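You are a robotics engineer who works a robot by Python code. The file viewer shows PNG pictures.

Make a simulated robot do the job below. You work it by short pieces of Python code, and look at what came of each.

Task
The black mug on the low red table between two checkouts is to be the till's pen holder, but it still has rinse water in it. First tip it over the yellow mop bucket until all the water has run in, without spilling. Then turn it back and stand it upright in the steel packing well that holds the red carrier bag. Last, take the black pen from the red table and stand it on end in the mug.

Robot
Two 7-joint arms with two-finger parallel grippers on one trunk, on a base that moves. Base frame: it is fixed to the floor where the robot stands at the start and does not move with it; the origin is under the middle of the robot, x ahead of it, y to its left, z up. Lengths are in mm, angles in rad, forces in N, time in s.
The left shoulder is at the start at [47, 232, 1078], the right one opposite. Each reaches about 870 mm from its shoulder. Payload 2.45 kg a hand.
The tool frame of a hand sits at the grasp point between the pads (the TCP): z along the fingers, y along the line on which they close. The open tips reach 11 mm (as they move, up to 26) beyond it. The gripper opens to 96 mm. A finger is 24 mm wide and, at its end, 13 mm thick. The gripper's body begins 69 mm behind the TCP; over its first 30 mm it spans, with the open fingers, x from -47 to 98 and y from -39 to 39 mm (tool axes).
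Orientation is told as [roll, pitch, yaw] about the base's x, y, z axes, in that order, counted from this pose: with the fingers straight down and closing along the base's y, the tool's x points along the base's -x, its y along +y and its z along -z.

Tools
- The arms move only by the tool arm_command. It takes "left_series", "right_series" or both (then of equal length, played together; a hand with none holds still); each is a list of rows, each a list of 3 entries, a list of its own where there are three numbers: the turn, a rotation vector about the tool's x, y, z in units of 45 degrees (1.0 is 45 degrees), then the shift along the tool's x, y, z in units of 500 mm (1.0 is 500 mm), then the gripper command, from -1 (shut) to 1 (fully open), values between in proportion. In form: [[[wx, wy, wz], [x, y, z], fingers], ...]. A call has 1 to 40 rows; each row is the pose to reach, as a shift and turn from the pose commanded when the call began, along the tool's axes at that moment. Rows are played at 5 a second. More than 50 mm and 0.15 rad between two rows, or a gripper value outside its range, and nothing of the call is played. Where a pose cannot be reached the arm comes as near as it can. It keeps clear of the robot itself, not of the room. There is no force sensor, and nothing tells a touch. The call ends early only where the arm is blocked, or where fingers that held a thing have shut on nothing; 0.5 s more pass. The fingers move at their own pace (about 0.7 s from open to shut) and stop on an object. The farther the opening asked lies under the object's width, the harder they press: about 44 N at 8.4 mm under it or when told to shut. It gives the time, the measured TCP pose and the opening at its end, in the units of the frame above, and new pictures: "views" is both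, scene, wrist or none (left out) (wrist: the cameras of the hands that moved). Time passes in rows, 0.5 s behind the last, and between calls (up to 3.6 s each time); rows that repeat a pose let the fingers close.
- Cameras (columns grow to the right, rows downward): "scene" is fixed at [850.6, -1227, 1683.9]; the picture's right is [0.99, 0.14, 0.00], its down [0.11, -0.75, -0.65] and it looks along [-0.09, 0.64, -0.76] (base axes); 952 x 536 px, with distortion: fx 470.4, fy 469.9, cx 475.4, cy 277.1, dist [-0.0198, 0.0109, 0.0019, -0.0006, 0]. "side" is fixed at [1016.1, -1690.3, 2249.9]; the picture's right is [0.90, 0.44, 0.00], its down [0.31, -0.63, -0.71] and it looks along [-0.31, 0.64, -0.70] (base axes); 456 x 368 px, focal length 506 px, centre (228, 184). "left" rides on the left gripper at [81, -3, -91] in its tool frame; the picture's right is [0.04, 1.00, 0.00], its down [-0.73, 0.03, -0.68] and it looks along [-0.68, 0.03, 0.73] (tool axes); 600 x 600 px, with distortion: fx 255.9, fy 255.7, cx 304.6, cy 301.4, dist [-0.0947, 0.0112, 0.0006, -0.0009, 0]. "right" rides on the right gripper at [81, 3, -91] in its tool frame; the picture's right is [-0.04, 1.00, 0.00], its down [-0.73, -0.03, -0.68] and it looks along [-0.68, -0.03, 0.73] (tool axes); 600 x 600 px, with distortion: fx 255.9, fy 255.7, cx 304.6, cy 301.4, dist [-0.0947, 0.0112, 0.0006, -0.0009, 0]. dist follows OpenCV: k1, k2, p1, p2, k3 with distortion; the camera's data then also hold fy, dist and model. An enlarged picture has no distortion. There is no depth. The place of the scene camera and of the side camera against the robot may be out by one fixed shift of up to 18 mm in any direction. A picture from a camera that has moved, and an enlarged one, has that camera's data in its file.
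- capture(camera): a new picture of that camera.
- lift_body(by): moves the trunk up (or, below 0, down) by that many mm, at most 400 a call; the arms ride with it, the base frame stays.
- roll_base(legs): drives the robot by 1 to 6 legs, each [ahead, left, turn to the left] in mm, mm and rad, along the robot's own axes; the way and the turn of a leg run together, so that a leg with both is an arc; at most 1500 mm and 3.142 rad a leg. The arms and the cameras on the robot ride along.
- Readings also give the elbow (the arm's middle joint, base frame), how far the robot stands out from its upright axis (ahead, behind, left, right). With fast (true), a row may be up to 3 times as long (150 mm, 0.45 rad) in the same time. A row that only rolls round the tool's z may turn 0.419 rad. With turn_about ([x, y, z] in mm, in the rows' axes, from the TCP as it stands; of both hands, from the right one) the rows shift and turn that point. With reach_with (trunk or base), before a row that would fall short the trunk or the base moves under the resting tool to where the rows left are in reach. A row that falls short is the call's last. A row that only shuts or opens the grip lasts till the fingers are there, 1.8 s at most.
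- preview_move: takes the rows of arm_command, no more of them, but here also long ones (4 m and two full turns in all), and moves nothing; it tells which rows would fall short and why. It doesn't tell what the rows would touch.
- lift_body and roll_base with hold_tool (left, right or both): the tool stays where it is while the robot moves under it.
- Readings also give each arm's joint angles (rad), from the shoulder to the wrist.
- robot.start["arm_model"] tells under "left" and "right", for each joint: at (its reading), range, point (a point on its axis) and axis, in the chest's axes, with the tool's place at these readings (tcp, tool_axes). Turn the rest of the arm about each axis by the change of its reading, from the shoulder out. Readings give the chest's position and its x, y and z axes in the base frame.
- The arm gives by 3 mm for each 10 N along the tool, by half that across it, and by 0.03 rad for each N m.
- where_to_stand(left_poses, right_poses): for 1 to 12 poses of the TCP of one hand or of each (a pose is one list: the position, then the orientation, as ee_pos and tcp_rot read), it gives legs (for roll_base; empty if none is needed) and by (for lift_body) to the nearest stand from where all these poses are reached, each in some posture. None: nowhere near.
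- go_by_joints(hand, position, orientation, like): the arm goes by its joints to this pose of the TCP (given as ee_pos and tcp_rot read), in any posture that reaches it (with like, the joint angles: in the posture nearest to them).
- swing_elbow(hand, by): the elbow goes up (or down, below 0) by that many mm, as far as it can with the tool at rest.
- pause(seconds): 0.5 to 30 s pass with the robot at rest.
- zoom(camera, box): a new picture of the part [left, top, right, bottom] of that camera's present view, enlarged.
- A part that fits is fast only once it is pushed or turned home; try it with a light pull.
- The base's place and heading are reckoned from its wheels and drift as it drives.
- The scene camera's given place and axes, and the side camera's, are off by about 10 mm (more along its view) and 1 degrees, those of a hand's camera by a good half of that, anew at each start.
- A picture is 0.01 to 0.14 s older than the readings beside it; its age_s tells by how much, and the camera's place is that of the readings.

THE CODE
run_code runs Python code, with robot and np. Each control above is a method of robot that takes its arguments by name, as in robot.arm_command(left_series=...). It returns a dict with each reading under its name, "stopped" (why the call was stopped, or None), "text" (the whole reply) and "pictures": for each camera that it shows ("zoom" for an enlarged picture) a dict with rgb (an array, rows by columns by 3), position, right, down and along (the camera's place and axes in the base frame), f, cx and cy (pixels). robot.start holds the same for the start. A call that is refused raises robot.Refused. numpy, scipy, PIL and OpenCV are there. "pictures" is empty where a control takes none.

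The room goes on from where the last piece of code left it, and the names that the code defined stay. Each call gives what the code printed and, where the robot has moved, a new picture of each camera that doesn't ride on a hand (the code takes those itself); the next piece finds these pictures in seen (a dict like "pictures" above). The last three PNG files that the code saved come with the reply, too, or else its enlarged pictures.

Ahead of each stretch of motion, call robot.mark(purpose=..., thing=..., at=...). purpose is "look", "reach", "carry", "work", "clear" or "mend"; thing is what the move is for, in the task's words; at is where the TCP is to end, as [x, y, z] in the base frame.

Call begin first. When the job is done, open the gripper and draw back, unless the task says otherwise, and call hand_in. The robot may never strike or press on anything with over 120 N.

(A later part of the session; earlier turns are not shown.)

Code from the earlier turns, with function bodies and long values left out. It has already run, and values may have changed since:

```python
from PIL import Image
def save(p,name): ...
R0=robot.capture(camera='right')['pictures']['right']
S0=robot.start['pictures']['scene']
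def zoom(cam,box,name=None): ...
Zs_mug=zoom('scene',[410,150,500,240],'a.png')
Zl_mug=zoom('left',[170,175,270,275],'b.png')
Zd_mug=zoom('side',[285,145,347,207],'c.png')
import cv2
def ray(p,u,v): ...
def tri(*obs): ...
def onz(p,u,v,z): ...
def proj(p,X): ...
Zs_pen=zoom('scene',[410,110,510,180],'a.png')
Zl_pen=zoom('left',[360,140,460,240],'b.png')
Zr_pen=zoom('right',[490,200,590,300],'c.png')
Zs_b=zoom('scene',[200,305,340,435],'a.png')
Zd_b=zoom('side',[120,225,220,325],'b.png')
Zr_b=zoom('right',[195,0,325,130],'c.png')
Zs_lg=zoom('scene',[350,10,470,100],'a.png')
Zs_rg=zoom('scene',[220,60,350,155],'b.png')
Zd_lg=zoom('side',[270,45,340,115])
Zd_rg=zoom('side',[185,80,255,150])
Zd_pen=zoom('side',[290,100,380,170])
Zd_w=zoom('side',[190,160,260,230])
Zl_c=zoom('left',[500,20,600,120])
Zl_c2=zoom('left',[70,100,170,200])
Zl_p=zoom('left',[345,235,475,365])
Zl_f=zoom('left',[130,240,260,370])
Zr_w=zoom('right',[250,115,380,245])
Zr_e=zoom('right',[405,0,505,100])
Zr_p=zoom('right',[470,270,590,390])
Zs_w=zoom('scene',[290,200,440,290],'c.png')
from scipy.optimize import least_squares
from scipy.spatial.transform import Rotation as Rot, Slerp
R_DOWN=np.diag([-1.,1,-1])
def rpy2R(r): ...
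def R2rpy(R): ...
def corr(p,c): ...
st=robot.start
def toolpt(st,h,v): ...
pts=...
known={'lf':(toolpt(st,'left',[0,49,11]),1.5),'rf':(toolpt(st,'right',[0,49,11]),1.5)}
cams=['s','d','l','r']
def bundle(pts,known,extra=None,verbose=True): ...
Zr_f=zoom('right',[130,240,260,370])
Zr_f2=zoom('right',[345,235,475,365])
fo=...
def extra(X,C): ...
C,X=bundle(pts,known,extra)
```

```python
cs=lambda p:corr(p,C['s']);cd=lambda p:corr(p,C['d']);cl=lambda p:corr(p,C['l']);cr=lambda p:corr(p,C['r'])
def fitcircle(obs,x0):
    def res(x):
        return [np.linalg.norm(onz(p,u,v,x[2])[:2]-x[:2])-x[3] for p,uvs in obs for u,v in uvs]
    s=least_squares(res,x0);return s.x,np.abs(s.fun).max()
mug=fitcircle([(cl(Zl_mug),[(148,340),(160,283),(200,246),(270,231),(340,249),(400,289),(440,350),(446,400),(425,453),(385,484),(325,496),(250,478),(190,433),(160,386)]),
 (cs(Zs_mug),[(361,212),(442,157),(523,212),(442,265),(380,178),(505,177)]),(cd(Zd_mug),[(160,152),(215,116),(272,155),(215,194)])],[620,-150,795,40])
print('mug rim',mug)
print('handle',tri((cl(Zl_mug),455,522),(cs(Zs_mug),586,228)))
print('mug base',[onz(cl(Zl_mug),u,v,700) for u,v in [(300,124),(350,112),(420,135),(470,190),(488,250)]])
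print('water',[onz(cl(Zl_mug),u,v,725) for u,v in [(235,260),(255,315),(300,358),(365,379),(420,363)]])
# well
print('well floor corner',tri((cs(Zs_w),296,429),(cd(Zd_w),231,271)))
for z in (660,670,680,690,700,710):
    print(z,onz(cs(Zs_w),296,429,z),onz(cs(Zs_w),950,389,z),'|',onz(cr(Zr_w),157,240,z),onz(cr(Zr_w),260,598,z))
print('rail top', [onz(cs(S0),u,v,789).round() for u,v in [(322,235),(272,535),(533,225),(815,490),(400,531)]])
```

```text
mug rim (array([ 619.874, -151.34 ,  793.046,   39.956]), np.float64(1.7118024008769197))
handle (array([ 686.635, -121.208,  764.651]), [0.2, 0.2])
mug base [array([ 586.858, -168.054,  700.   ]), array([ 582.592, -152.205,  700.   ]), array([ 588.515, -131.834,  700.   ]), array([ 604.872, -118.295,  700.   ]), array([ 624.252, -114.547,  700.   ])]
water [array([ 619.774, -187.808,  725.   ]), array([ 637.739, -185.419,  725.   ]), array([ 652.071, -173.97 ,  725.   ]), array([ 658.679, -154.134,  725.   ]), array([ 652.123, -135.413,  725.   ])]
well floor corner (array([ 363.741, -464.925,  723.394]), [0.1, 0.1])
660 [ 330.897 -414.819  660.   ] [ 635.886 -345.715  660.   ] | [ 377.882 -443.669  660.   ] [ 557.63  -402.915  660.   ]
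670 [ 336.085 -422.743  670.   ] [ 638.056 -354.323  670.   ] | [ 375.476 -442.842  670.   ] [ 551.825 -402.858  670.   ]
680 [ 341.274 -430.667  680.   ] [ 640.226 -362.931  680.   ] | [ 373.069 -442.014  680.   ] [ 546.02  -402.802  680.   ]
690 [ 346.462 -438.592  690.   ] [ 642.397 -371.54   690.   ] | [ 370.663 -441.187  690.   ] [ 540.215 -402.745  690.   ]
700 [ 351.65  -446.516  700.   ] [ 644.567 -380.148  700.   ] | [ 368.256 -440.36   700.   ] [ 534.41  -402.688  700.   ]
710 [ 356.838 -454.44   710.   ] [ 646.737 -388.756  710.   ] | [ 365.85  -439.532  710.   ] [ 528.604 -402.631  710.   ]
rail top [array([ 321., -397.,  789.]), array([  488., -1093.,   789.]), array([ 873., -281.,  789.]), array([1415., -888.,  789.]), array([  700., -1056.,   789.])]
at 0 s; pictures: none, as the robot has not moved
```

```python
bobs=[(cr(Zr_b),[(82,0),(95,100),(125,210),(165,300),(220,375),(280,417),(320,424),(370,408),(430,345),(475,250),(505,140),(517,20)]),
(cs(Zs_b),[(299,268),(345,338),(400,372),(460,388),(520,391),(565,386),(560,86),(612,100)]),
(cd(Zd_b),[(99,125),(135,190),(180,222),(230,235),(283,233),(270,55),(305,78),(332,105)])]
def res(x):
    cx,cy,z,a,b,th=x;r=[]
    for p,uvs in bobs:
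        for u,v in uvs:
            d=onz(p,u,v,z)[:2]-[cx,cy];e=np.array([d[0]*np.cos(th)+d[1]*np.sin(th),-d[0]*np.sin(th)+d[1]*np.cos(th)])
            r.append((np.hypot(e[0]/a,e[1]/b)-1)*np.sqrt(a*b))
    return r
s=least_squares(res,[50,-500,280,190,130,0.2]);print(s.x,s.fun.round(1))
wr=fitcircle([(cr(Zr_b),[(153,0),(195,72),(250,122),(320,141),(385,118),(435,62),(462,0)]),(cs(Zs_b),[(293,230),(310,280),(390,311),(480,285),(550,225),(574,160),(550,103),(470,77),(390,97)]),(cd(Zd_b),[(102,105),(130,155),(175,168),(240,145),(270,90),(245,48),(195,34),(150,44)])],[0,-500,300,100])
print('wringer',wr)
print('bucket bottom',[onz(cr(Zr_b),u,v,8).round() for u,v in [(213,120),(260,290),(350,373),(440,300),(475,100)]])
print('counter base corner',onz(cr(Zr_w),201,9,0),'table base corner',onz(cr(Zr_w),324,228,0), onz(cr(R0),495,121,0))
print('wheels',onz(cr(R0),361,90,50),onz(cr(R0),353,70,50),onz(cr(R0),470,92,50))
print('rail bottom',tri((cs(Zs_w),328,410),(cd(Zd_w),244,260)),onz(cs(Zs_w),328,410,680),onz(cr(Zr_w),269,74,680))
Z1=zoom('scene',[480,80,730,370],'a.png');Z2=zoom('scene',[20,0,440,340],'b.png');Z3=zoom('side',[100,0,456,368],'c.png')
```

```text
[  68.107 -505.865  258.942  188.254  139.144   -0.192] [-1.9  0.3  0.6  0.2 -0.4  0.3  0.7  0.6 -0.1 -0.1  1.8  1.   2.1  2.1
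  2.8  2.   1.2  1.2 -2.  -4.1 -2.4 -4.4 -0.8 -2.1 -1.5  3.4 -0.3 -0.1]
wringer (array([   5.582, -495.334,  289.272,  110.978]), np.float64(3.2635217806098495))
bucket bottom [array([  61., -616.,    8.]), array([ 162., -596.,    8.]), array([ 221., -519.,    8.]), array([ 174., -428.,    8.]), array([  57., -391.,    8.])]
counter base corner [ 356.058 -443.104    0.   ] table base corner [ 531.415 -332.801    0.   ] [365.781 384.742   0.   ]
wheels [ 275.76  -193.018   50.   ] [ 215.42  -225.673   50.   ] [270.177 215.88   50.   ]
rail bottom (array([ 336.308, -391.152,  649.502]), [1.1, 1.1]) [ 352.278 -417.185  680.   ] [ 316.632 -393.286  680.   ]
at 0 s; pictures: a.png, b.png, c.png
```

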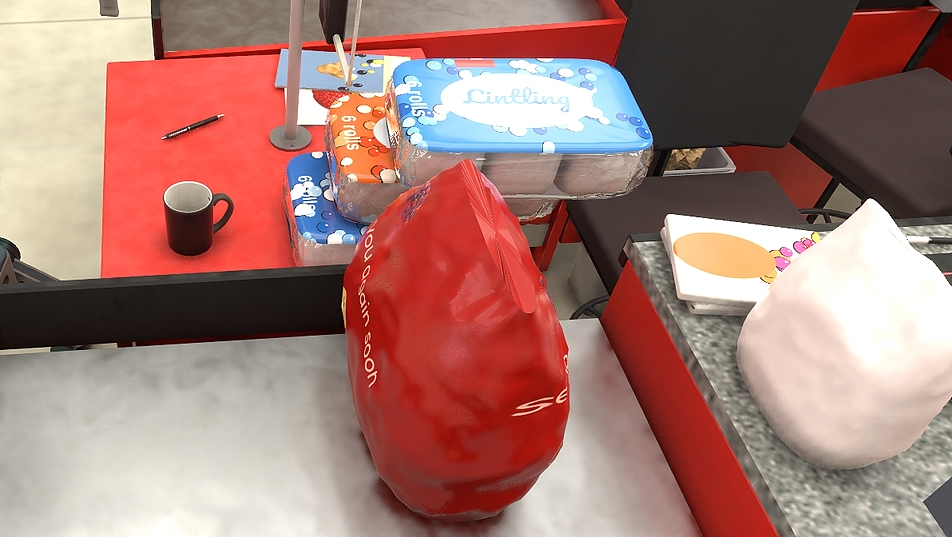

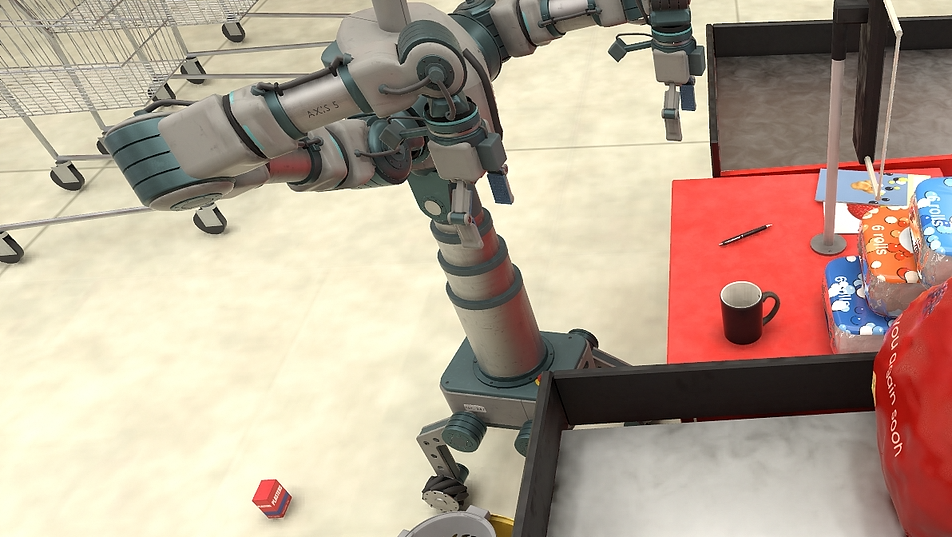

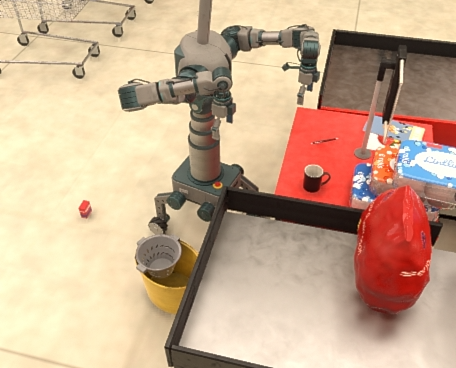

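```python
AM=robot.start['arm_model']
def chest(st): return np.array(st['chest position'],float),np.array(st['chest axes'],float).T
def fk(h,q,ch):
    m=AM[h];R=np.eye(3);t=np.zeros(3);P=[];A=[]
    for i in range(7):
        p=np.array(m['point'][i]);a=np.array(m['axis'][i]);a=a/np.linalg.norm(a)
        P.append(R@p+t);A.append(R@a)
        Ri=Rot.from_rotvec(a*(q[i]-m['at'][i])).as_matrix()
        t=R@(p-Ri@p)+t;R=R@Ri
    cp,cR=ch
    return cp+cR@(R@np.array(m['tcp'])+t),cR@R@np.array(m['tool_axes']).T,np.array(P)@cR.T+cp,np.array(A)@cR.T
ch0=chest(st);q0=np.array(st['right_joint angles'])
p,R,P,A=fk('right',q0,ch0);print(p,R,P,sep='\n')
def ik(h,q,pt,Rt,ch,center=0.0,it=40):
    q=np.array(q,float);rg=np.array(AM[h]['range']);mid=rg.mean(1);half=(rg[:,1]-rg[:,0])/2
    for k in range(it):
        p,R,P,A=fk(h,q,ch)
        e=np.r_[(pt-p)/300,Rot.from_matrix(Rt@R.T).as_rotvec()]
        if k>2 and np.linalg.norm(e)<5e-4:break
        J=np.vstack([np.cross(A,p-P).T/300,A.T])
        Ji=J.T@np.linalg.inv(J@J.T+1e-3*np.eye(6))
        dq=Ji@e
        if k<2 and center: dq+=(np.eye(7)-Ji@J)@(-center*((q-mid)/half)**3)
        dq*=min(1,0.3/max(1e-9,np.abs(dq).max()))
        q=np.clip(q+dq,rg[:,0]+.02,rg[:,1]-.02)
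    return q,np.linalg.norm(e[:3])*300,np.linalg.norm(e[3:])
def Rtool(yaw,pitch,up=True):
    y,a=np.radians([yaw,pitch])
    z=np.array([np.cos(a)*np.cos(y),np.cos(a)*np.sin(y),-np.sin(a)]);x=np.array([np.sin(a)*np.cos(y),np.sin(a)*np.sin(y),np.cos(a)])
    if not up:x=-x
    return np.stack([x,np.cross(z,x),z],1)
Rz=lambda d:Rot.from_euler('z',d,degrees=True).as_matrix()
def sim(path,q,ch,center=0.1,every=3,h='right'):
    out=[]
    for i,(pt,Rt) in enumerate(path):
        q,ep,er=ik(h,q,np.array(pt,float),Rt,ch,center)
        _,_,P,_=fk(h,q,ch);out.append((q,P))
        if every and (i%every==0 or i==len(path)-1): print(i,np.round(pt),q.round(2),'err %.0f %.2f'%(ep,er),'elb',P[3].round(),'wr',P[5].round())
    return out
p0=np.array(st['right_ee_pos']);G=np.array([620,-151.5,756.])
for sgn in (1,-1):
    path=[(p0+(G-p0)*s,Rtool(10*s,90-60*s,False)@Rz(sgn*180*s)) for s in np.linspace(0,1,25)]
    print(sgn);o=sim(path,q0,ch0,every=4)
```

```text
[ 324.431 -402.309 1101.211]
[[-1.     0.     0.003]
 [ 0.     1.    -0.002]
 [-0.003 -0.002 -1.   ]]
[[  46.935 -160.497 1078.508]
 [  46.962 -231.498 1078.514]
 [  38.207 -324.491 1121.751]
 [  45.483 -538.238 1235.228]
 [ 141.518 -510.367 1270.033]
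 [ 323.826 -401.945 1307.877]
 [ 324.015 -402.076 1252.877]]
1
0 [ 329. -406. 1097.] [ 0.31  2.02  0.24  2.03  2.17 -1.73  0.52] err 0 0.00 elb [  47. -538. 1236.] wr [ 329. -406. 1304.]
4 [ 377. -363. 1040.] [ 0.18  2.08  0.22  2.17  2.04 -1.34  1.13] err 0 0.00 elb [  68. -528. 1253.] wr [ 341. -364. 1244.]
8 [ 426. -321.  983.] [-0.07  2.16  0.27  2.26  1.79 -0.99  1.85] err 0 0.00 elb [ 114. -513. 1266.] wr [ 355. -325. 1178.]
12 [ 474. -279.  927.] [-0.4   2.23  0.41  2.28  1.32 -0.78  2.77] err 0 0.00 elb [ 181. -496. 1253.] wr [ 371. -288. 1106.]
16 [ 523. -236.  870.] [-1.13  2.07  1.24  2.25  0.81 -1.12  2.98] err 86 0.45 elb [ 230. -519. 1127.] wr [ 388. -245. 1088.]
20 [ 571. -194.  813.] [-1.13  2.36  1.7   2.44  0.42 -1.97  2.98] err 380 1.24 elb [ 297. -453. 1163.] wr [ 289. -136. 1192.]
24 [ 620. -152.  756.] [-1.13  2.55  1.62  1.84 -2.08 -1.99  2.28] err 669 2.98 elb [ 333. -399. 1172.] wr [ 452. -109. 1225.]
-1
0 [ 329. -406. 1097.] [ 0.31  2.02  0.24  2.03  2.17 -1.73  0.52] err 0 0.00 elb [  47. -538. 1236.] wr [ 329. -406. 1304.]
4 [ 377. -363. 1040.] [ 0.11  1.98  0.34  2.17  1.98 -1.45  0.13] err 0 0.00 elb [  78. -542. 1224.] wr [ 341. -364. 1244.]
8 [ 426. -321.  983.] [-0.16  2.03  0.43  2.26  1.72 -1.13 -0.21] err 0 0.00 elb [ 120. -533. 1228.] wr [ 355. -325. 1178.]
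12 [ 474. -279.  927.] [-0.45  2.17  0.47  2.28  1.31 -0.84 -0.39] err 0 0.00 elb [ 181. -507. 1237.] wr [ 371. -288. 1106.]
16 [ 523. -236.  870.] [-0.75  2.33  0.54  2.22  0.76 -0.75 -0.43] err 0 0.00 elb [ 255. -469. 1217.] wr [ 391. -252. 1028.]
20 [ 571. -194.  813.] [-1.03  2.51  0.58  2.06  0.29 -0.81 -0.54] err 0 0.00 elb [ 320. -420. 1172.] wr [ 415. -217.  946.]
24 [ 620. -152.  756.] [-1.13  2.55  0.62  1.85 -0.03 -0.92 -0.82] err 112 0.19 elb [ 334. -409. 1145.] wr [ 464. -226.  919.]
at 0 s; pictures: none, as the robot has not moved
```

```python
rng=np.random.default_rng(0)
def family(pt,Rt,ch,n=40,h='right',show=8):
    rg=np.array(AM[h]['range']);sol=[]
    for i in range(n):
        q,ep,er=ik(h,rng.uniform(rg[:,0],rg[:,1])*.8,np.array(pt,float),Rt,ch,it=80)
        if ep<1 and er<.01:
            m=min((q-rg[:,0]).min(),(rg[:,1]-q).min());sol.append((m,q,fk(h,q,ch)[2][3]))
    sol.sort(key=lambda s:-s[0])
    for m,q,e in sol[:show]: print('  m %.2f'%m,q.round(2),e.round())
    return sol
def rows(path,p0,R0):
    out=[]
    for p,R,g in path:
        w=Rot.from_matrix(R0.T@R).as_rotvec()/(np.pi/4);t=R0.T@(np.array(p)-p0)/500
        out.append([[float(a) for a in w],[float(a) for a in t],float(g)])
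    return out
Rg=Rtool(10,30)
print('grasp');family(G,Rg,ch0)
print('place');family([600,-560,756],Rtool(-25,30),ch0)
print('pen down');family([545,144,722],Rtool(42,68,False),ch0)
print('pen up');family([545,144,722],Rtool(42,68,True),ch0)
Rs=rpy2R(st['right_tcp_rot'])
path=[(p0+(G-p0)*s,Rtool(10*s,90-60*s,False)@Rz(-180*s),1) for s in np.linspace(0,1,31)[1:]]
r=robot.preview_move(right_series=rows(path,p0,Rs));print(r)
```

```text
grasp
  m 0.70 [ 1.04  0.74 -1.36  1.81  0.04 -0.91 -1.83] [ 266. -441.  915.]
  m 0.70 [ 1.    0.73 -1.31  1.81  0.04 -0.91 -1.88] [ 261. -439.  907.]
  m 0.70 [ 1.19  0.75 -1.56  1.81  0.03 -0.91 -1.68] [ 284. -444.  946.]
  m 0.70 [ 1.06  0.74 -1.39  1.81  0.04 -0.91 -1.81] [ 269. -442.  920.]
  m 0.66 [ 0.62  0.56 -0.78  1.81  0.06 -0.93 -2.34] [ 209. -394.  822.]
  m 0.55 [ 1.53  0.7  -2.01  1.81  0.01 -0.9  -1.33] [ 321. -430. 1017.]
  m 0.26 [ 1.73  0.59 -2.31  1.81 -0.   -0.9  -1.06] [ 346. -402. 1068.]
  m 0.08 [ 0.33 -0.15 -0.01  1.81  0.05 -0.98  2.92] [ 144. -179.  752.]
place
  m 0.96 [ 0.64  1.18 -0.83  1.55  0.14 -0.7  -1.77] [ 139. -540.  955.]
  m 0.96 [ 0.49  1.1  -0.58  1.55  0.16 -0.71 -1.93] [ 130. -530.  928.]
  m 0.43 [ 1.62  1.21 -2.14  1.55  0.03 -0.66 -1.17] [ 190. -543. 1050.]
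  m 0.38 [ 0.65 -0.02  0.85  1.55  0.09 -0.94  2.58] [ 236. -248.  791.]
  m 0.34 [ 1.68 -0.05  2.23  1.55 -0.17 -0.88  1.11] [ 390. -237. 1053.]
  m 0.29 [ 1.6  -0.11  2.12  1.55 -0.16 -0.9   1.24] [ 388. -220. 1029.]
  m 0.26 [ 1.73  1.18 -2.3   1.55  0.02 -0.66 -1.08] [ 200. -540. 1063.]
  m 0.22 [ 0.94 -0.18  1.24  1.55  0.   -0.96  2.15] [ 301. -197.  849.]
pen down
  m 0.40 [ 1.35 -0.   -1.58  1.25 -2.12  1.13 -2.54] [ 369. -200.  960.]
  m 0.40 [ 1.31 -0.01 -1.53  1.25 -2.16  1.16 -2.56] [ 365. -199.  950.]
  m 0.40 [ 1.39 -0.01 -1.64  1.25  1.07 -1.09  0.63] [ 373. -199.  971.]
  m 0.38 [ 1.47 -0.02 -1.76  1.25 -1.98  1.01 -2.47] [ 379. -196.  995.]
  m 0.38 [ 1.49 -0.02 -1.79  1.25  1.18 -1.    0.68] [ 380. -195. 1000.]
  m 0.37 [ 1.17 -0.03 -1.32  1.25  0.81 -1.29  0.48] [ 346. -193.  912.]
  m 0.37 [ 1.15 -0.03 -1.29  1.25  0.79 -1.3   0.46] [ 344. -192.  908.]
  m 0.28 [ 0.96 -0.12 -0.99  1.25  0.52 -1.44  0.28] [ 307. -165.  862.]
pen up
  m 0.40 [ 1.3  -0.01 -1.51  1.25  0.97 -1.17 -2.57] [ 364. -199.  947.]
  m 0.39 [ 1.24 -0.01 -1.42  1.25 -2.25  1.23  0.53] [ 356. -197.  930.]
  m 0.38 [ 1.5  -0.02 -1.8   1.25 -1.95  0.99  0.69] [ 381. -194. 1003.]
  m 0.36 [ 1.56 -0.04 -1.89  1.25 -1.87  0.92  0.72] [ 384. -189. 1021.]
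  m 0.35 [ 1.1  -0.05 -1.21  1.25 -2.42  1.34  0.42] [ 335. -187.  894.]
  m 0.34 [ 1.08 -0.06 -1.18  1.25 -2.45  1.36  0.4 ] [ 330. -184.  889.]
  m 0.33 [ 1.16 -0.03 -1.3   1.25  0.8  -1.29 -2.67] [ 344. -192.  909.]
  m 0.33 [ 1.04 -0.08 -1.12  1.25 -2.5   1.39  0.36] [ 323. -179.  880.]
{'stopped': None, 'text': 'right hand would fall short: row 28, 29, 30 (row 28: joint 1, 2 at its end (1 is at the shoulder); short by 14.0 mm and 0.087 rad; another posture of the arm reaches the last pose; with reach_with the robot looks for a place from which the rows are in reach)', 'right hand would fall short': 'row 28, 29, 30 (row 28: joint 1, 2 at its end (1 is at the shoulder); short by 14.0 mm and 0.087 rad; another posture of the arm reaches the last pose; with reach_with the robot looks for a place from which the rows are in reach)', 'pictures': {}}
at 0 s; pictures: scene, side
```

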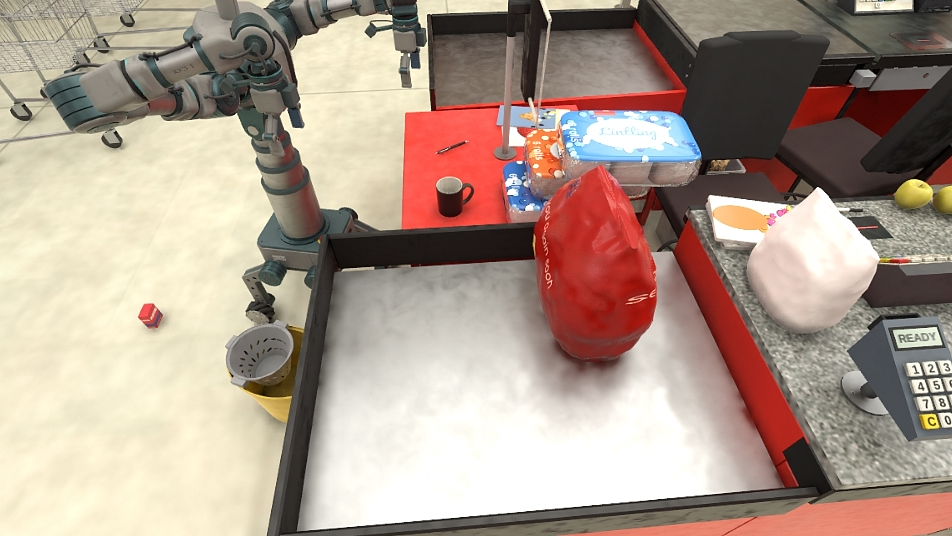

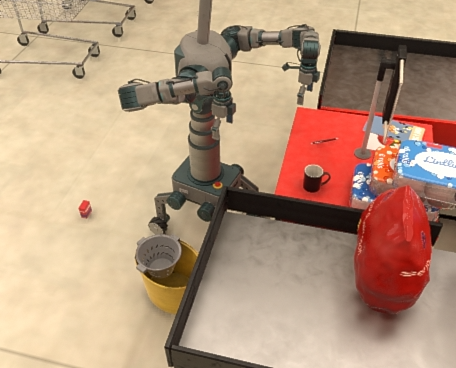

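```python
MUG=np.array([620,-151.5]);ZT=698.
GY,GP=5,30
Rg=Rtool(GY,GP);G=np.array([*MUG,756.])+3*Rg[:,2]
PRE=G-120*Rg[:,2]
qg,_,_=ik('right',[1.1,.75,-1.45,1.8,0,-.95,-1.75],G,Rg,ch0)
qpre,e1,e2=ik('right',qg,PRE,Rg,ch0);print(qg,qpre,PRE,e1,e2)
for s in np.linspace(0,1,11):
    q=q0+(qpre-q0)*s;p,R,P,_=fk('right',q,ch0);print(p.round(),R[:,2].round(2),'cam',(p+R@[100,0,-95]).round(),'elb',P[3].round(),'wr',P[5].round())
from scipy.interpolate import CubicSpline,PchipInterpolator
def curve(W,n):
    W=np.array(W,float);d=np.r_[0,np.cumsum(np.linalg.norm(np.diff(W[:,:3],axis=0),axis=1))]
    return PchipInterpolator(d/d[-1],W)(np.linspace(0,1,n+1)[1:])
W=[[*G,GY],[612,-160,830,GY-2],[560,-290,890,-12],[420,-500,895,-38],[235,-600,885,-55],[190,-580,760,-55],[180,-510,620,-45]]
path=[(w[:3],Rtool(w[3],GP),-1) for w in curve(W,32)]
o=sim([(a,b) for a,b,c in path],qg,ch0,every=2)
```

```text
[ 1.091  0.707 -1.439  1.797  0.014 -1.01  -1.722] [ 1.074  0.887 -1.43   2.253  0.017 -1.287 -1.707] [ 519.061 -160.331  814.5  ] 0.004269518995745879 5.12273195497657e-06
[ 324. -402. 1101.] [ 0. -0. -1.] cam [ 224. -402. 1196.] elb [  45. -538. 1235.] wr [ 324. -402. 1308.]
[ 344. -442. 1053.] [ 0.06 -0.05 -1.  ] cam [ 240. -455. 1143.] elb [  45. -555. 1196.] wr [ 332. -432. 1259.]
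[ 363. -468. 1001.] [ 0.1  -0.1  -0.99] cam [ 261. -496. 1090.] elb [  51. -567. 1156.] wr [ 342. -447. 1206.]
[ 384. -480.  951.] [ 0.15 -0.16 -0.98] cam [ 288. -524. 1040.] elb [  62. -574. 1116.] wr [ 352. -447. 1152.]
[ 407. -475.  904.] [ 0.22 -0.21 -0.95] cam [ 325. -535.  997.] elb [  78. -575. 1078.] wr [ 363. -433. 1101.]
[ 433. -456.  863.] [ 0.3  -0.24 -0.92] cam [ 369. -525.  964.] elb [ 100. -570. 1043.] wr [ 372. -405. 1054.]
[ 461. -421.  832.] [ 0.4  -0.26 -0.88] cam [ 417. -493.  941.] elb [ 125. -560. 1012.] wr [ 378. -367. 1014.]
[ 487. -371.  812.] [ 0.53 -0.24 -0.82] cam [ 462. -436.  931.] elb [ 153. -546.  986.] wr [ 378. -322.  980.]
[ 509. -310.  802.] [ 0.66 -0.18 -0.73] cam [ 494. -358.  931.] elb [ 183. -527.  965.] wr [ 373. -272.  954.]
[ 521. -238.  804.] [ 0.78 -0.07 -0.63] cam [ 505. -263.  939.] elb [ 214. -504.  950.] wr [ 360. -222.  934.]
[ 519. -160.  815.] [ 0.86  0.08 -0.5 ] cam [ 487. -163.  949.] elb [ 244. -478.  941.] wr [ 341. -176.  918.]
0 [ 619. -153.  790.] [ 1.14  0.74 -1.42  1.87  0.09 -1.07 -1.76] err 0 0.00 elb [ 282. -440.  937.] wr [ 441. -167.  893.]
2 [ 609. -165.  839.] [ 1.2   0.79 -1.38  1.99  0.18 -1.19 -1.79] err 0 0.00 elb [ 282. -453.  958.] wr [ 430. -172.  942.]
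4 [ 590. -213.  871.] [ 1.23  0.9  -1.34  2.11  0.23 -1.28 -1.77] err 0 0.00 elb [ 260. -483.  978.] wr [ 411. -203.  974.]
6 [ 566. -277.  889.] [ 1.22  1.06 -1.3   2.2   0.27 -1.34 -1.72] err 0 0.00 elb [ 223. -516.  997.] wr [ 390. -245.  992.]
8 [ 539. -332.  892.] [ 1.19  1.19 -1.28  2.27  0.27 -1.36 -1.66] err 0 0.00 elb [ 185. -540. 1012.] wr [ 368. -279.  995.]
10 [ 508. -387.  893.] [ 1.15  1.34 -1.26  2.32  0.27 -1.36 -1.59] err 0 0.00 elb [ 142. -559. 1031.] wr [ 344. -316.  997.]
12 [ 473. -441.  894.] [ 1.1   1.5  -1.25  2.37  0.27 -1.34 -1.51] err 0 0.00 elb [  96. -572. 1057.] wr [ 318. -351.  998.]
14 [ 434. -487.  895.] [ 1.05  1.65 -1.25  2.4   0.27 -1.31 -1.42] err 0 0.00 elb [  53. -576. 1086.] wr [ 289. -381.  998.]
16 [ 387. -526.  895.] [ 0.99  1.81 -1.28  2.45  0.24 -1.27 -1.3 ] err 0 0.00 elb [  11. -572. 1120.] wr [ 254. -406.  998.]
18 [ 325. -564.  893.] [ 0.94  2.   -1.36  2.49  0.18 -1.21 -1.15] err 2 0.00 elb [ -33. -556. 1163.] wr [ 207. -431.  996.]
20 [ 266. -592.  889.] [ 0.91  2.16 -1.49  2.49  0.07 -1.14 -1.01] err 15 0.03 elb [ -67. -533. 1198.] wr [ 162. -458.  991.]
22 [ 228. -600.  881.] [ 0.88  2.24 -1.6   2.49 -0.06 -1.1  -0.9 ] err 25 0.05 elb [ -83. -519. 1216.] wr [ 127. -470.  982.]
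24 [ 203. -592.  826.] [ 0.86  2.11 -1.82  2.49 -0.3  -1.2  -0.74] err 4 0.01 elb [ -60. -540. 1187.] wr [ 101. -448.  928.]
26 [ 190. -579.  757.] [ 0.8   1.88 -1.97  2.39 -0.44 -1.37 -0.58] err 0 0.00 elb [ -11. -567. 1132.] wr [  87. -433.  860.]
28 [ 184. -559.  702.] [ 0.69  1.67 -2.    2.28 -0.5  -1.5  -0.47] err 0 0.00 elb [  33. -576. 1077.] wr [  76. -416.  805.]
30 [ 180. -528.  647.] [ 0.55  1.47 -1.97  2.15 -0.57 -1.59 -0.43] err 0 0.00 elb [  62. -570. 1016.] wr [  61. -395.  750.]
31 [ 180. -510.  620.] [ 0.48  1.38 -1.94  2.08 -0.61 -1.61 -0.43] err 0 0.00 elb [  69. -563.  986.] wr [  53. -383.  723.]
at 0 s; pictures: none, as the robot has not moved
```

```python
import itertools
def box(xs,ys,zs,n=3): return np.array(list(itertools.product(np.linspace(*xs,n),np.linspace(*ys,n),np.linspace(*zs,n))))
sph=rng.normal(size=(120,3));sph/=np.linalg.norm(sph,axis=1)[:,None]
def handpts(gap):
    g=gap/2
    return {'fing':np.vstack([box((-12,12),(s*g,s*(g+13)),(-30,16)) for s in(1,-1)]+[box((-15,15),(s*g,s*(g+22)),(-50,-28)) for s in(1,-1)]),
     'body':box((-47,40),(-39,39),(-150,-69),4),'cam':box((74,108),(-16,20),(-118,-82)),'wrist':sph*60+[0,0,-207]}
th=np.linspace(0,2*np.pi,24,endpoint=False)
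HD=np.radians(24)
mugW=np.vstack([np.c_[MUG[0]+40*np.cos(th),MUG[1]+40*np.sin(th),np.full(24,z)] for z in (698,745,793)]+[[[MUG[0]+r*np.cos(HD),MUG[1]+r*np.sin(HD),z] for r,z in((65,785),(78,765),(70,735),(50,715))]])
mugT=(mugW-G)@Rg
WA=np.radians(13.1);WU=np.array([np.cos(WA),np.sin(WA),0]);WV=np.array([-np.sin(WA),np.cos(WA),0]);WO=np.array([317,-393,0.])
def dbox(P,u,v,z):
    Q=np.c_[(P-WO)@WU,(P-WO)@WV,P[:,2]];lo=np.array([u[0],v[0],z[0]]);hi=np.array([u[1],v[1],z[1]])
    d=np.maximum(lo-Q,Q-hi);return np.linalg.norm(np.maximum(d,0),axis=1)+np.minimum(d.max(1),0)
def dcyl(P,c,r,z):
    d=np.c_[np.linalg.norm(P[:,:2]-c,axis=1)-r,P[:,2]-z];return np.linalg.norm(np.maximum(d,0),axis=1)+np.minimum(d.max(1),0)
OBS={'railN':lambda P:dbox(P,(0,22),(-760,0),(645,790)),'railL':lambda P:dbox(P,(0,950),(-22,0),(645,790)),
'counter':lambda P:dbox(P,(22,950),(-760,-55),(0,698)),'table':lambda P:dbox(P,(200,760),(10,742),(0,698)),
'wringer':lambda P:dcyl(P,[5,-495],115,293),'bucket':lambda P:np.minimum(dcyl(P,[120,-513],145,263),dcyl(P,[20,-498],145,263)),
'base':lambda P:dcyl(P,[0,0],235,415),'trunk':lambda P:dcyl(P,[0,0],95,1000),'pole':lambda P:dcyl(P,[755,158],15,1500)}
def clear(p,R,gap=80,extra=None,skip=()):
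    parts=handpts(gap)
    if extra is not None: parts['load']=extra
    return sorted([(round(float(f(v@R.T+p).min())),k,n) for k,v in parts.items() for n,f in OBS.items() if n not in skip])[:2]
def pourpose(theta,L,dyaw,gam):
    # tip direction dyaw (world), gam deg to the right of the tool's heading
    R0=Rtool(dyaw+gam,GP);d=np.array([np.cos(np.radians(dyaw)),np.sin(np.radians(dyaw)),0])
    rimT=(np.array([*MUG,793])-G)@Rg;lipT=rimT+R0.T@d*39
    R=Rot.from_rotvec(np.cross([0,0,1],d)*np.radians(theta)).as_matrix()@R0
    return np.array(L)-R@lipT,R
chL=(ch0[0]-[0,0,200],ch0[1])
for gam in (50,65,80):
    print('gamma',gam)
    yw=-98+gam
    pp=[pourpose(t,[178,-497,320+95*max(0,np.cos(np.radians(t)))],-98,gam) for t in range(0,121,10)]
    top=pp[0][0]+[0,0,200]
    W=[[*G,GY],[612,-160,830,GY-2],[570,-290,885,-10],[440,-520,885,-30],[240,-620,875,min(-35,yw)],[192,-585,750,min(-30,yw)],[*top,yw]]
    o=sim([(w[:3],Rtool(w[3],GP)) for w in curve(W,32)],qg,ch0,every=8)
    print('max j4',max(a[0][3] for a in o))
    o2=sim(pp,o[-1][0],chL,every=3)
    print([clear(p,R,80,mugT)[0] for p,R in pp[::2]])
```

```text
gamma 50
0 [ 619. -153.  793.] [ 1.14  0.74 -1.42  1.88  0.09 -1.08 -1.76] err 0 0.00 elb [ 282. -440.  938.] wr [ 440. -167.  896.]
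8 [ 541. -360.  885.] [ 1.17  1.27 -1.28  2.24  0.27 -1.24 -1.67] err 0 0.00 elb [ 162. -551. 1021.] wr [ 368. -311.  988.]
16 [ 372. -567.  884.] [ 0.96  1.95 -1.36  2.37  0.13 -0.98 -1.26] err 0 0.00 elb [ -23. -561. 1150.] wr [ 230. -458.  987.]
24 [ 194. -592.  768.] [ 0.97  2.   -2.08  2.36 -0.56 -1.16 -0.66] err 0 0.00 elb [ -52. -554. 1148.] wr [  74. -459.  872.]
31 [ 185. -460.  576.] [ 0.49  1.15 -1.96  1.99 -0.5  -1.75 -0.42] err 0 0.00 elb [  95. -534.  920.] wr [  65. -327.  680.]
max j4 2.4468204728974388
0 [ 185. -460.  376.] [ 0.45  1.16 -1.9   1.99 -0.51 -1.74 -0.44] err 0 0.00 elb [  89. -535.  720.] wr [  65. -327.  480.]
3 [ 187. -446.  388.] [ 0.35  1.41 -1.77  2.13 -0.69 -1.25 -0.08] err 0 0.00 elb [  60. -565.  793.] wr [  58. -380.  535.]
6 [ 187. -446.  381.] [ 0.24  1.51 -1.68  1.98 -1.19 -0.83  0.69] err 0 0.00 elb [  49. -572.  829.] wr [  47. -458.  532.]
9 [ 185. -459.  357.] [ 0.17  1.4  -1.65  1.56 -1.95 -0.95  1.76] err 0 0.00 elb [  48. -564.  790.] wr [  35. -542.  472.]
12 [ 182. -483.  372.] [ 0.13  1.21 -1.65  1.1  -2.23 -1.46  2.44] err 0 0.00 elb [  45. -542.  730.] wr [  26. -609.  420.]
[(38, 'load', 'wringer'), (52, 'load', 'wringer'), (56, 'load', 'bucket'), (56, 'load', 'bucket'), (43, 'fing', 'wringer'), (31, 'fing', 'wringer'), (35, 'fing', 'wringer')]
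gamma 65
0 [ 619. -153.  793.] [ 1.14  0.74 -1.42  1.88  0.09 -1.08 -1.76] err 0 0.00 elb [ 282. -440.  938.] wr [ 440. -167.  896.]
8 [ 541. -360.  885.] [ 1.17  1.27 -1.28  2.24  0.27 -1.25 -1.67] err 0 0.00 elb [ 164. -550. 1020.] wr [ 369. -309.  988.]
16 [ 372. -567.  884.] [ 0.96  1.99 -1.39  2.36  0.08 -0.85 -1.26] err 0 0.00 elb [ -33. -557. 1159.] wr [ 221. -471.  987.]
24 [ 194. -592.  768.] [ 1.31  2.22 -2.29  2.27 -0.85 -0.73 -0.77] err 0 0.00 elb [-137. -518. 1132.] wr [  44. -494.  871.]
31 [ 186. -460.  576.] [ 0.65  1.17 -2.24  1.96 -0.7  -1.67 -0.41] err 0 0.00 elb [ 108. -539.  935.] wr [  35. -362.  680.]
max j4 2.372007829040514
0 [ 186. -460.  376.] [ 0.58  1.19 -2.16  1.96 -0.72 -1.65 -0.44] err 0 0.00 elb [  98. -541.  736.] wr [  35. -362.  480.]
3 [ 188. -446.  388.] [ 0.45  1.39 -1.98  2.01 -1.01 -1.25  0.02] err 0 0.00 elb [  63. -564.  791.] wr [  29. -409.  515.]
6 [ 188. -446.  381.] [ 0.31  1.43 -1.85  1.83 -1.47 -1.06  0.79] err 0 0.00 elb [  53. -567.  801.] wr [  20. -474.  498.]
9 [ 186. -459.  358.] [ 0.2   1.27 -1.78  1.41 -1.89 -1.26  1.62] err 0 0.00 elb [  50. -551.  749.] wr [  11. -539.  434.]
12 [ 182. -483.  372.] [ 0.12  1.1  -1.7   1.   -2.03 -1.66  2.26] err 0 0.00 elb [  41. -523.  696.] wr [   4. -587.  386.]
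[(38, 'load', 'wringer'), (52, 'load', 'wringer'), (56, 'load', 'bucket'), (54, 'fing', 'wringer'), (36, 'fing', 'wringer'), (24, 'fing', 'wringer'), (25, 'fing', 'wringer')]
gamma 80
0 [ 619. -153.  793.] [ 1.14  0.74 -1.42  1.88  0.09 -1.08 -1.76] err 0 0.00 elb [ 282. -440.  938.] wr [ 440. -167.  896.]
8 [ 541. -360.  885.] [ 1.17  1.27 -1.28  2.24  0.27 -1.25 -1.67] err 0 0.00 elb [ 164. -550. 1020.] wr [ 369. -309.  988.]
16 [ 372. -567.  884.] [ 0.96  1.99 -1.39  2.36  0.08 -0.85 -1.26] err 0 0.00 elb [ -33. -557. 1159.] wr [ 221. -471.  987.]
24 [ 194. -591.  768.] [ 1.34  2.25 -2.3   2.25 -0.9  -0.66 -0.76] err 0 0.00 elb [-145. -513. 1130.] wr [  40. -500.  871.]
31 [ 186. -459.  576.] [ 0.65  1.24 -2.29  1.89 -0.96 -1.53 -0.44] err 0 0.00 elb [  96. -548.  952.] wr [  16. -404.  680.]
max j4 2.3720033408040933
0 [ 186. -459.  376.] [ 0.58  1.25 -2.2   1.89 -0.98 -1.5  -0.46] err 0 0.00 elb [  87. -550.  753.] wr [  16. -404.  480.]
3 [ 188. -445.  388.] [ 0.42  1.37 -2.02  1.87 -1.31 -1.26  0.11] err 0 0.00 elb [  62. -563.  784.] wr [  10. -445.  493.]
6 [ 188. -445.  382.] [ 0.28  1.33 -1.88  1.64 -1.66 -1.29  0.83] err 0 0.00 elb [  54. -558.  768.] wr [   3. -494.  460.]
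9 [ 186. -459.  359.] [ 0.15  1.13 -1.77  1.2  -1.87 -1.54  1.53] err 0 0.00 elb [  45. -529.  704.] wr [  -3. -537.  390.]
12 [ 182. -483.  373.] [ 0.06  0.96 -1.64  0.84 -1.91 -1.85  2.18] err 0 0.00 elb [  30. -494.  657.] wr [  -7. -563.  348.]
[(38, 'load', 'wringer'), (52, 'load', 'wringer'), (56, 'load', 'bucket'), (48, 'fing', 'wringer'), (26, 'fing', 'wringer'), (19, 'fing', 'wringer'), (-4, 'wrist', 'wringer')]
at 0 s; pictures: none, as the robot has not moved
```

```python
for A1,pit in (([515,-175,895],36),([520,-170,880],34)):
    RA=Rtool(GY+2,pit);qa,e1,e2=ik('right',qpre,np.array(A1,float),RA,ch0);print(qa,e1)
    lp=np.vstack(list(handpts(96).values()))@rpy2R(st['left_tcp_rot']).T+st['left_ee_pos']
    for s in np.linspace(0.4,1,7):
        q=q0+(qa-q0)*s;p,R,P,_=fk('right',q,ch0);hp=np.vstack(list(handpts(96).values()))@R.T+p
        print(p.round(),clear(p,R,96)[0],'left',np.linalg.norm(hp[:,None]-lp[None],axis=2).min().round(),'mug',dcyl(hp,MUG,40,793).min().round())
```

```text
[ 1.271  0.966 -1.319  2.354  0.433 -1.349 -1.856] 0.004344181106819975
[ 396. -448.  944.] (122, 'fing', 'railN') left 301.0 mug 347.0
[ 422. -427.  914.] (88, 'fing', 'railL') left 275.0 mug 298.0
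[ 449. -394.  893.] (62, 'fing', 'railL') left 240.0 mug 236.0
[ 475. -350.  880.] (48, 'fing', 'railL') left 203.0 mug 174.0
[ 497. -298.  878.] (51, 'fing', 'railL') left 169.0 mug 124.0
[ 511. -238.  883.] (82, 'fing', 'railL') left 136.0 mug 101.0
[ 515. -175.  895.] (137, 'fing', 'railL') left 75.0 mug 107.0
[ 1.23   0.948 -1.345  2.332  0.333 -1.322 -1.829] 0.000265955250825776
[ 401. -454.  935.] (113, 'fing', 'railN') left 300.0 mug 344.0
[ 427. -433.  904.] (77, 'fing', 'railL') left 275.0 mug 298.0
[ 455. -399.  880.] (49, 'fing', 'railL') left 239.0 mug 234.0
[ 481. -354.  867.] (34, 'fing', 'railL') left 203.0 mug 168.0
[ 503. -299.  863.] (37, 'fing', 'railL') left 170.0 mug 112.0
[ 517. -237.  868.] (72, 'fing', 'railL') left 140.0 mug 85.0
[ 520. -170.  880.] (131, 'fing', 'railL') left 74.0 mug 93.0
at 0 s; pictures: none, as the robot has not moved
```

```python
A1=np.array([515,-180,910.]);RA=Rtool(GY+2,36);qa,e1,e2=ik('right',qpre,A1,RA,ch0)
robot.mark(purpose='reach',thing='black mug',at=[float(a) for a in G])
r=robot.go_by_joints(hand='right',position=A1.tolist(),orientation=R2rpy(RA).tolist(),like=qa.tolist())
print(r['text']);st1=r
print(rpy2R(r['right_tcp_rot']),RA,sep='\n')
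R1=robot.capture(camera='right')['pictures']['right'];save(R1,'a.png')
uv=proj(cr(R1),[*MUG,770])[0];print(uv)
Z1=zoom('right',[int(uv[0]-75),int(uv[1]-75),int(uv[0]+75),int(uv[1]+75)])
def overlay(p,P,name,col=(0,255,0)):
    im=np.ascontiguousarray(p['rgb']).astype(np.uint8).copy()
    for u,v in proj(p,P):
        if abs(u)<5000 and abs(v)<5000: cv2.circle(im,(int(round(u)),int(round(v))),2,col,-1)
    Image.fromarray(im).save(name)
overlay(cr(Z1),mugW,'b.png')
```

```text
t: 3.7
left_ee_pos: [504.9, -24.7, 1061.9]
left_tcp_rot: [0.003, 0.002, 0.0]
left_finger_gap: 96.4
left_joint angles: [1.908, 0.134, -1.283, 1.342, -1.435, 1.92, -1.88]
left_elbow: [380.5, 248.2, 1158.2]
right_ee_pos: [515.0, -181.0, 910.0]
right_tcp_rot: [0.0, 0.942, -3.017]
right_finger_gap: 95.9
right_joint angles: [1.286, 0.976, -1.274, 2.381, 0.482, -1.381, -1.878]
right_elbow: [247.0, -500.0, 1000.5]
trunk travel left (down, up): [-248.0, 319.0]
robot x, y, heading: [0.1, -1.8, -0.002]
stands out: [553.0, 312.0, 321.0, 573.0]
chest position: [32.0, -2.5, 1079.8]
chest axes: [[0.9912, 0.0003, -0.1323], [0.0, 1.0, 0.0018], [0.1323, -0.0018, 0.9912]]
[[ 0.584  0.124  0.802]
 [ 0.073 -0.992  0.101]
 [ 0.809 -0.    -0.588]]
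[[ 0.583  0.122  0.803]
 [ 0.072 -0.993  0.099]
 [ 0.809 -0.    -0.588]]
[286.874 224.809]
at 4 s; pictures: scene, side, a.png, b.png
```

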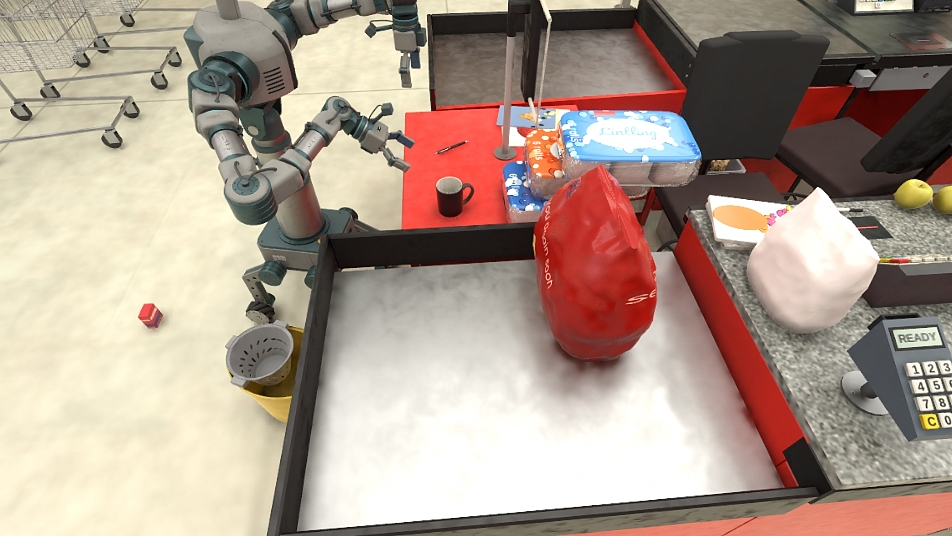

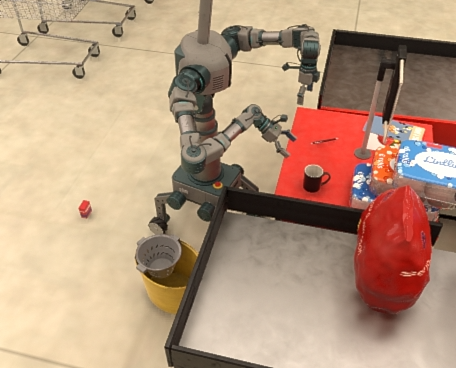

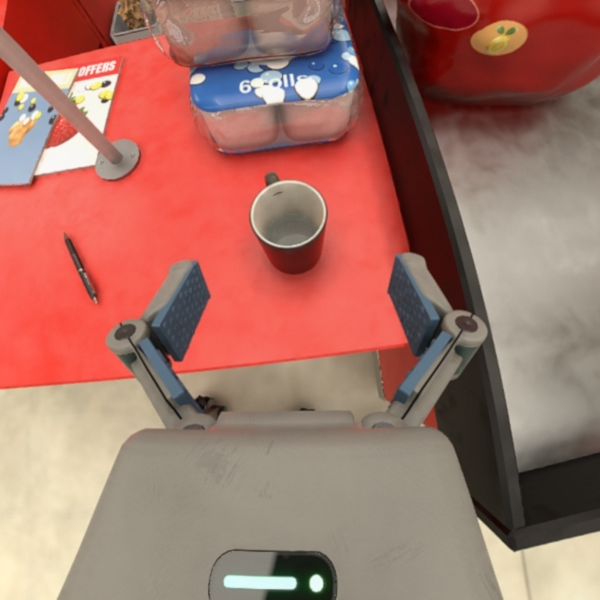

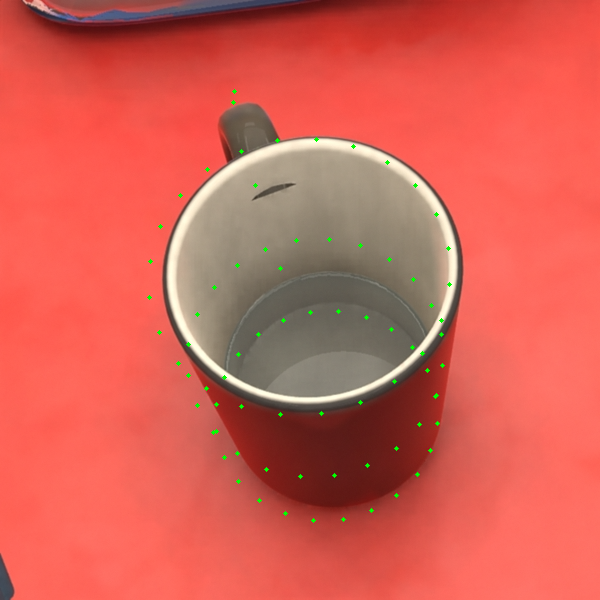

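```python
for s_,p_ in ((st,R0),(st1,R1)):
    Rt=rpy2R(s_['right_tcp_rot']);print(Rt.T@(p_['position']-np.array(s_['right_ee_pos'])),Rt.T@p_['along'],Rt.T@p_['right'])
Z1p=zoom('right',[30,210,140,320]);Z1s=zoom('right',[10,100,150,240]);Z1w=zoom('right',[460,470,580,590]);Z1t=zoom('right',[360,290,460,390])
Image.fromarray(np.vstack([np.hstack([Z1p['rgb'],Z1s['rgb']]),np.hstack([Z1w['rgb'],Z1t['rgb']])])).save('a.png')
for p,ns in ((Z1p,['penA','penB']),(Z1s,['screw','mag']),(Z1w,['w1','w2']),(Z1,['mark'])):
    print([proj(cr(p),X[n])[0] for n in ns])
Zs1=zoom('scene',[350,95,450,185],'b.png')
print(proj(cs(Zs1),[toolpt(st1,'right',[0,-48,11]),toolpt(st1,'right',[0,48,11])]))
```

```text
[ 82.087   1.764 -90.518] [-0.678 -0.026  0.734] [-0.04   0.999 -0.002]
[ 81.267   3.107 -92.109] [-0.678 -0.029  0.734] [-0.042  0.999  0.   ]
[array([372.475, 489.489]), array([189.086, 154.784])]
[array([511.81 , 291.264]), array([113.126, 360.914])]
[array([274.003, 388.212]), array([268.417, 332.723])]
[array([259.18 , 194.991])]
[[551.184 306.865]
 [528.596 432.141]]
at 4 s; pictures: a.png, b.png
```

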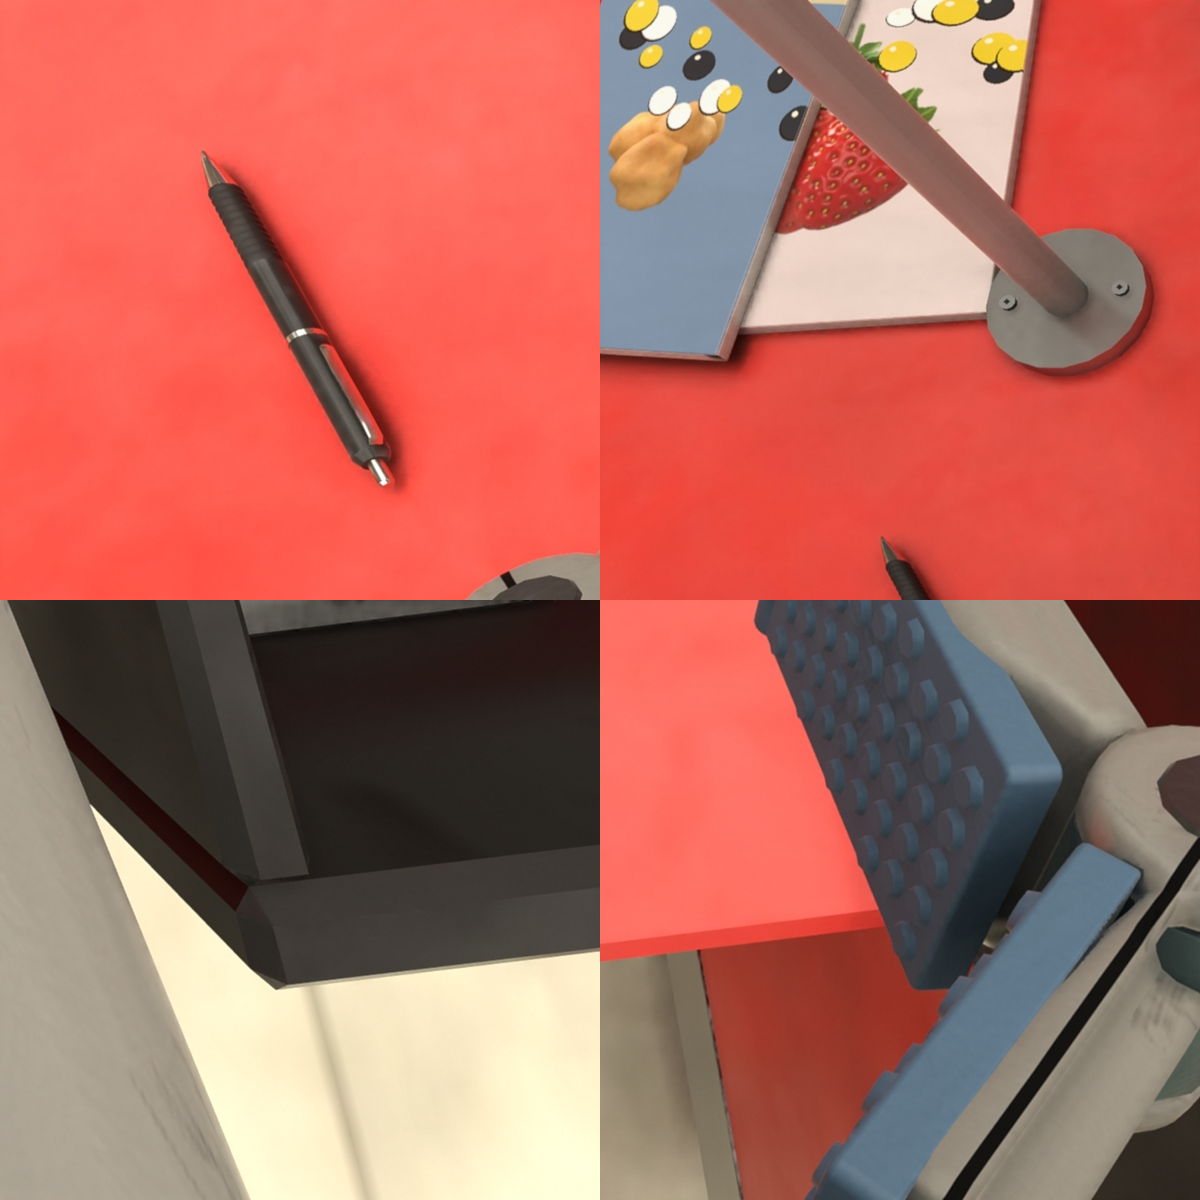

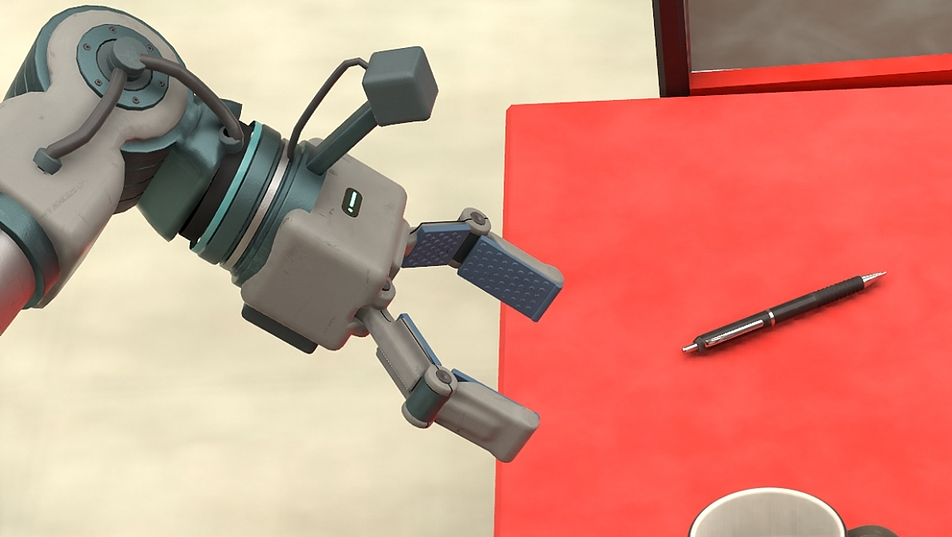

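```python
pts['penA'].append(('r',Z1p,385,483));pts['penB'].append(('r',Z1p,203,151));pts['screw'].append(('r',Z1s,521,288));pts['mag'].append(('r',Z1s,121,355));pts['mark'].append(('r',Z1,274,190))
pts['rf2']=[('s',Zs1,550,305)];known['rf2']=(toolpt(st1,'right',[0,-49,11]),1.5)
C,X=bundle(pts,known,extra)
rim1=[(163,275),(180,212),(225,165),(320,137),(390,157),(440,200),(463,270),(445,335),(400,385),(310,412),(230,391),(183,340)]
mug=fitcircle([(cl(Zl_mug),[(148,340),(160,283),(200,246),(270,231),(340,249),(400,289),(440,350),(446,400),(425,453),(385,484),(325,496),(250,478),(190,433),(160,386)]),
 (cs(Zs_mug),[(361,212),(442,157),(523,212),(442,265),(380,178),(505,177)]),(cd(Zd_mug),[(160,152),(215,116),(272,155),(215,194)]),(cr(Z1),rim1)],[620,-150,795,40])
print(mug)
P=np.array([onz(cr(Z1),u,v,mug[0][2]) for u,v in rim1]);s=least_squares(lambda x:np.linalg.norm(P[:,:2]-x[:2],axis=1)-x[2],[620,-150,40]);print(s.x)
```

```text
s [ 5.057  1.65  16.277 -0.006 -0.002  0.003]
d [-2.302  5.351  5.747  0.005 -0.014 -0.002]
l [ 6.965 -0.955 -4.462 -0.004 -0.001 -0.002]
r [ 4.705  3.401  0.72  -0.003  0.003 -0.004]
penA [517.6 116.9 704.3] [0.7, 0.6, 0.4, 0.9, 0.2]
penB [623.1 210.8 704.2] [0.5, 0.4, 0.5, 0.2, 1.0]
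mark [ 651.2 -138.   781. ] [1.0, 1.5, 1.0, 3.2]
screw [762.1 128.4 705.9] [0.7, 1.0, 0.2, 0.3, 1.1]
mag [708.3 317.9 706.5] [1.2, 1.9, 0.9, 0.6, 2.0]
tabL [352.8 370.  699.3] [0.2, 0.7, 1.1]
tabR [ 514.2 -339.   700. ] [0.4, 0.7]
estop [104.3 -57.7 406.6] [0.2, 0.6]
bs1 [ 114.3 -100.6  398.2] [0.1, 0.2]
bs2 [124.9  73.9 420.3] [0.0, 0.1]
w1 [ 322.5 -393.2  787.9] [1.0, 0.3, 1.0]
w2 [ 333.8 -391.7  789.2] [0.8, 0.9, 0.7]
lf [ 505.8   23.8 1049.5] [0.8, 0.8]
rf [ 328.3 -356.7 1086.6] [0.5, 0.6]
g1 [12.1 48.2 10.9] []
g2 [-31.2   4.5   0. ] []
rf2 [ 517.6 -131.5  903.3] [0.3]
(array([ 620.503, -153.845,  793.708,   39.935]), np.float64(1.7674835983141577))
[ 620.132 -154.713   39.606]
at 4 s; pictures: none, as the robot has not moved
```

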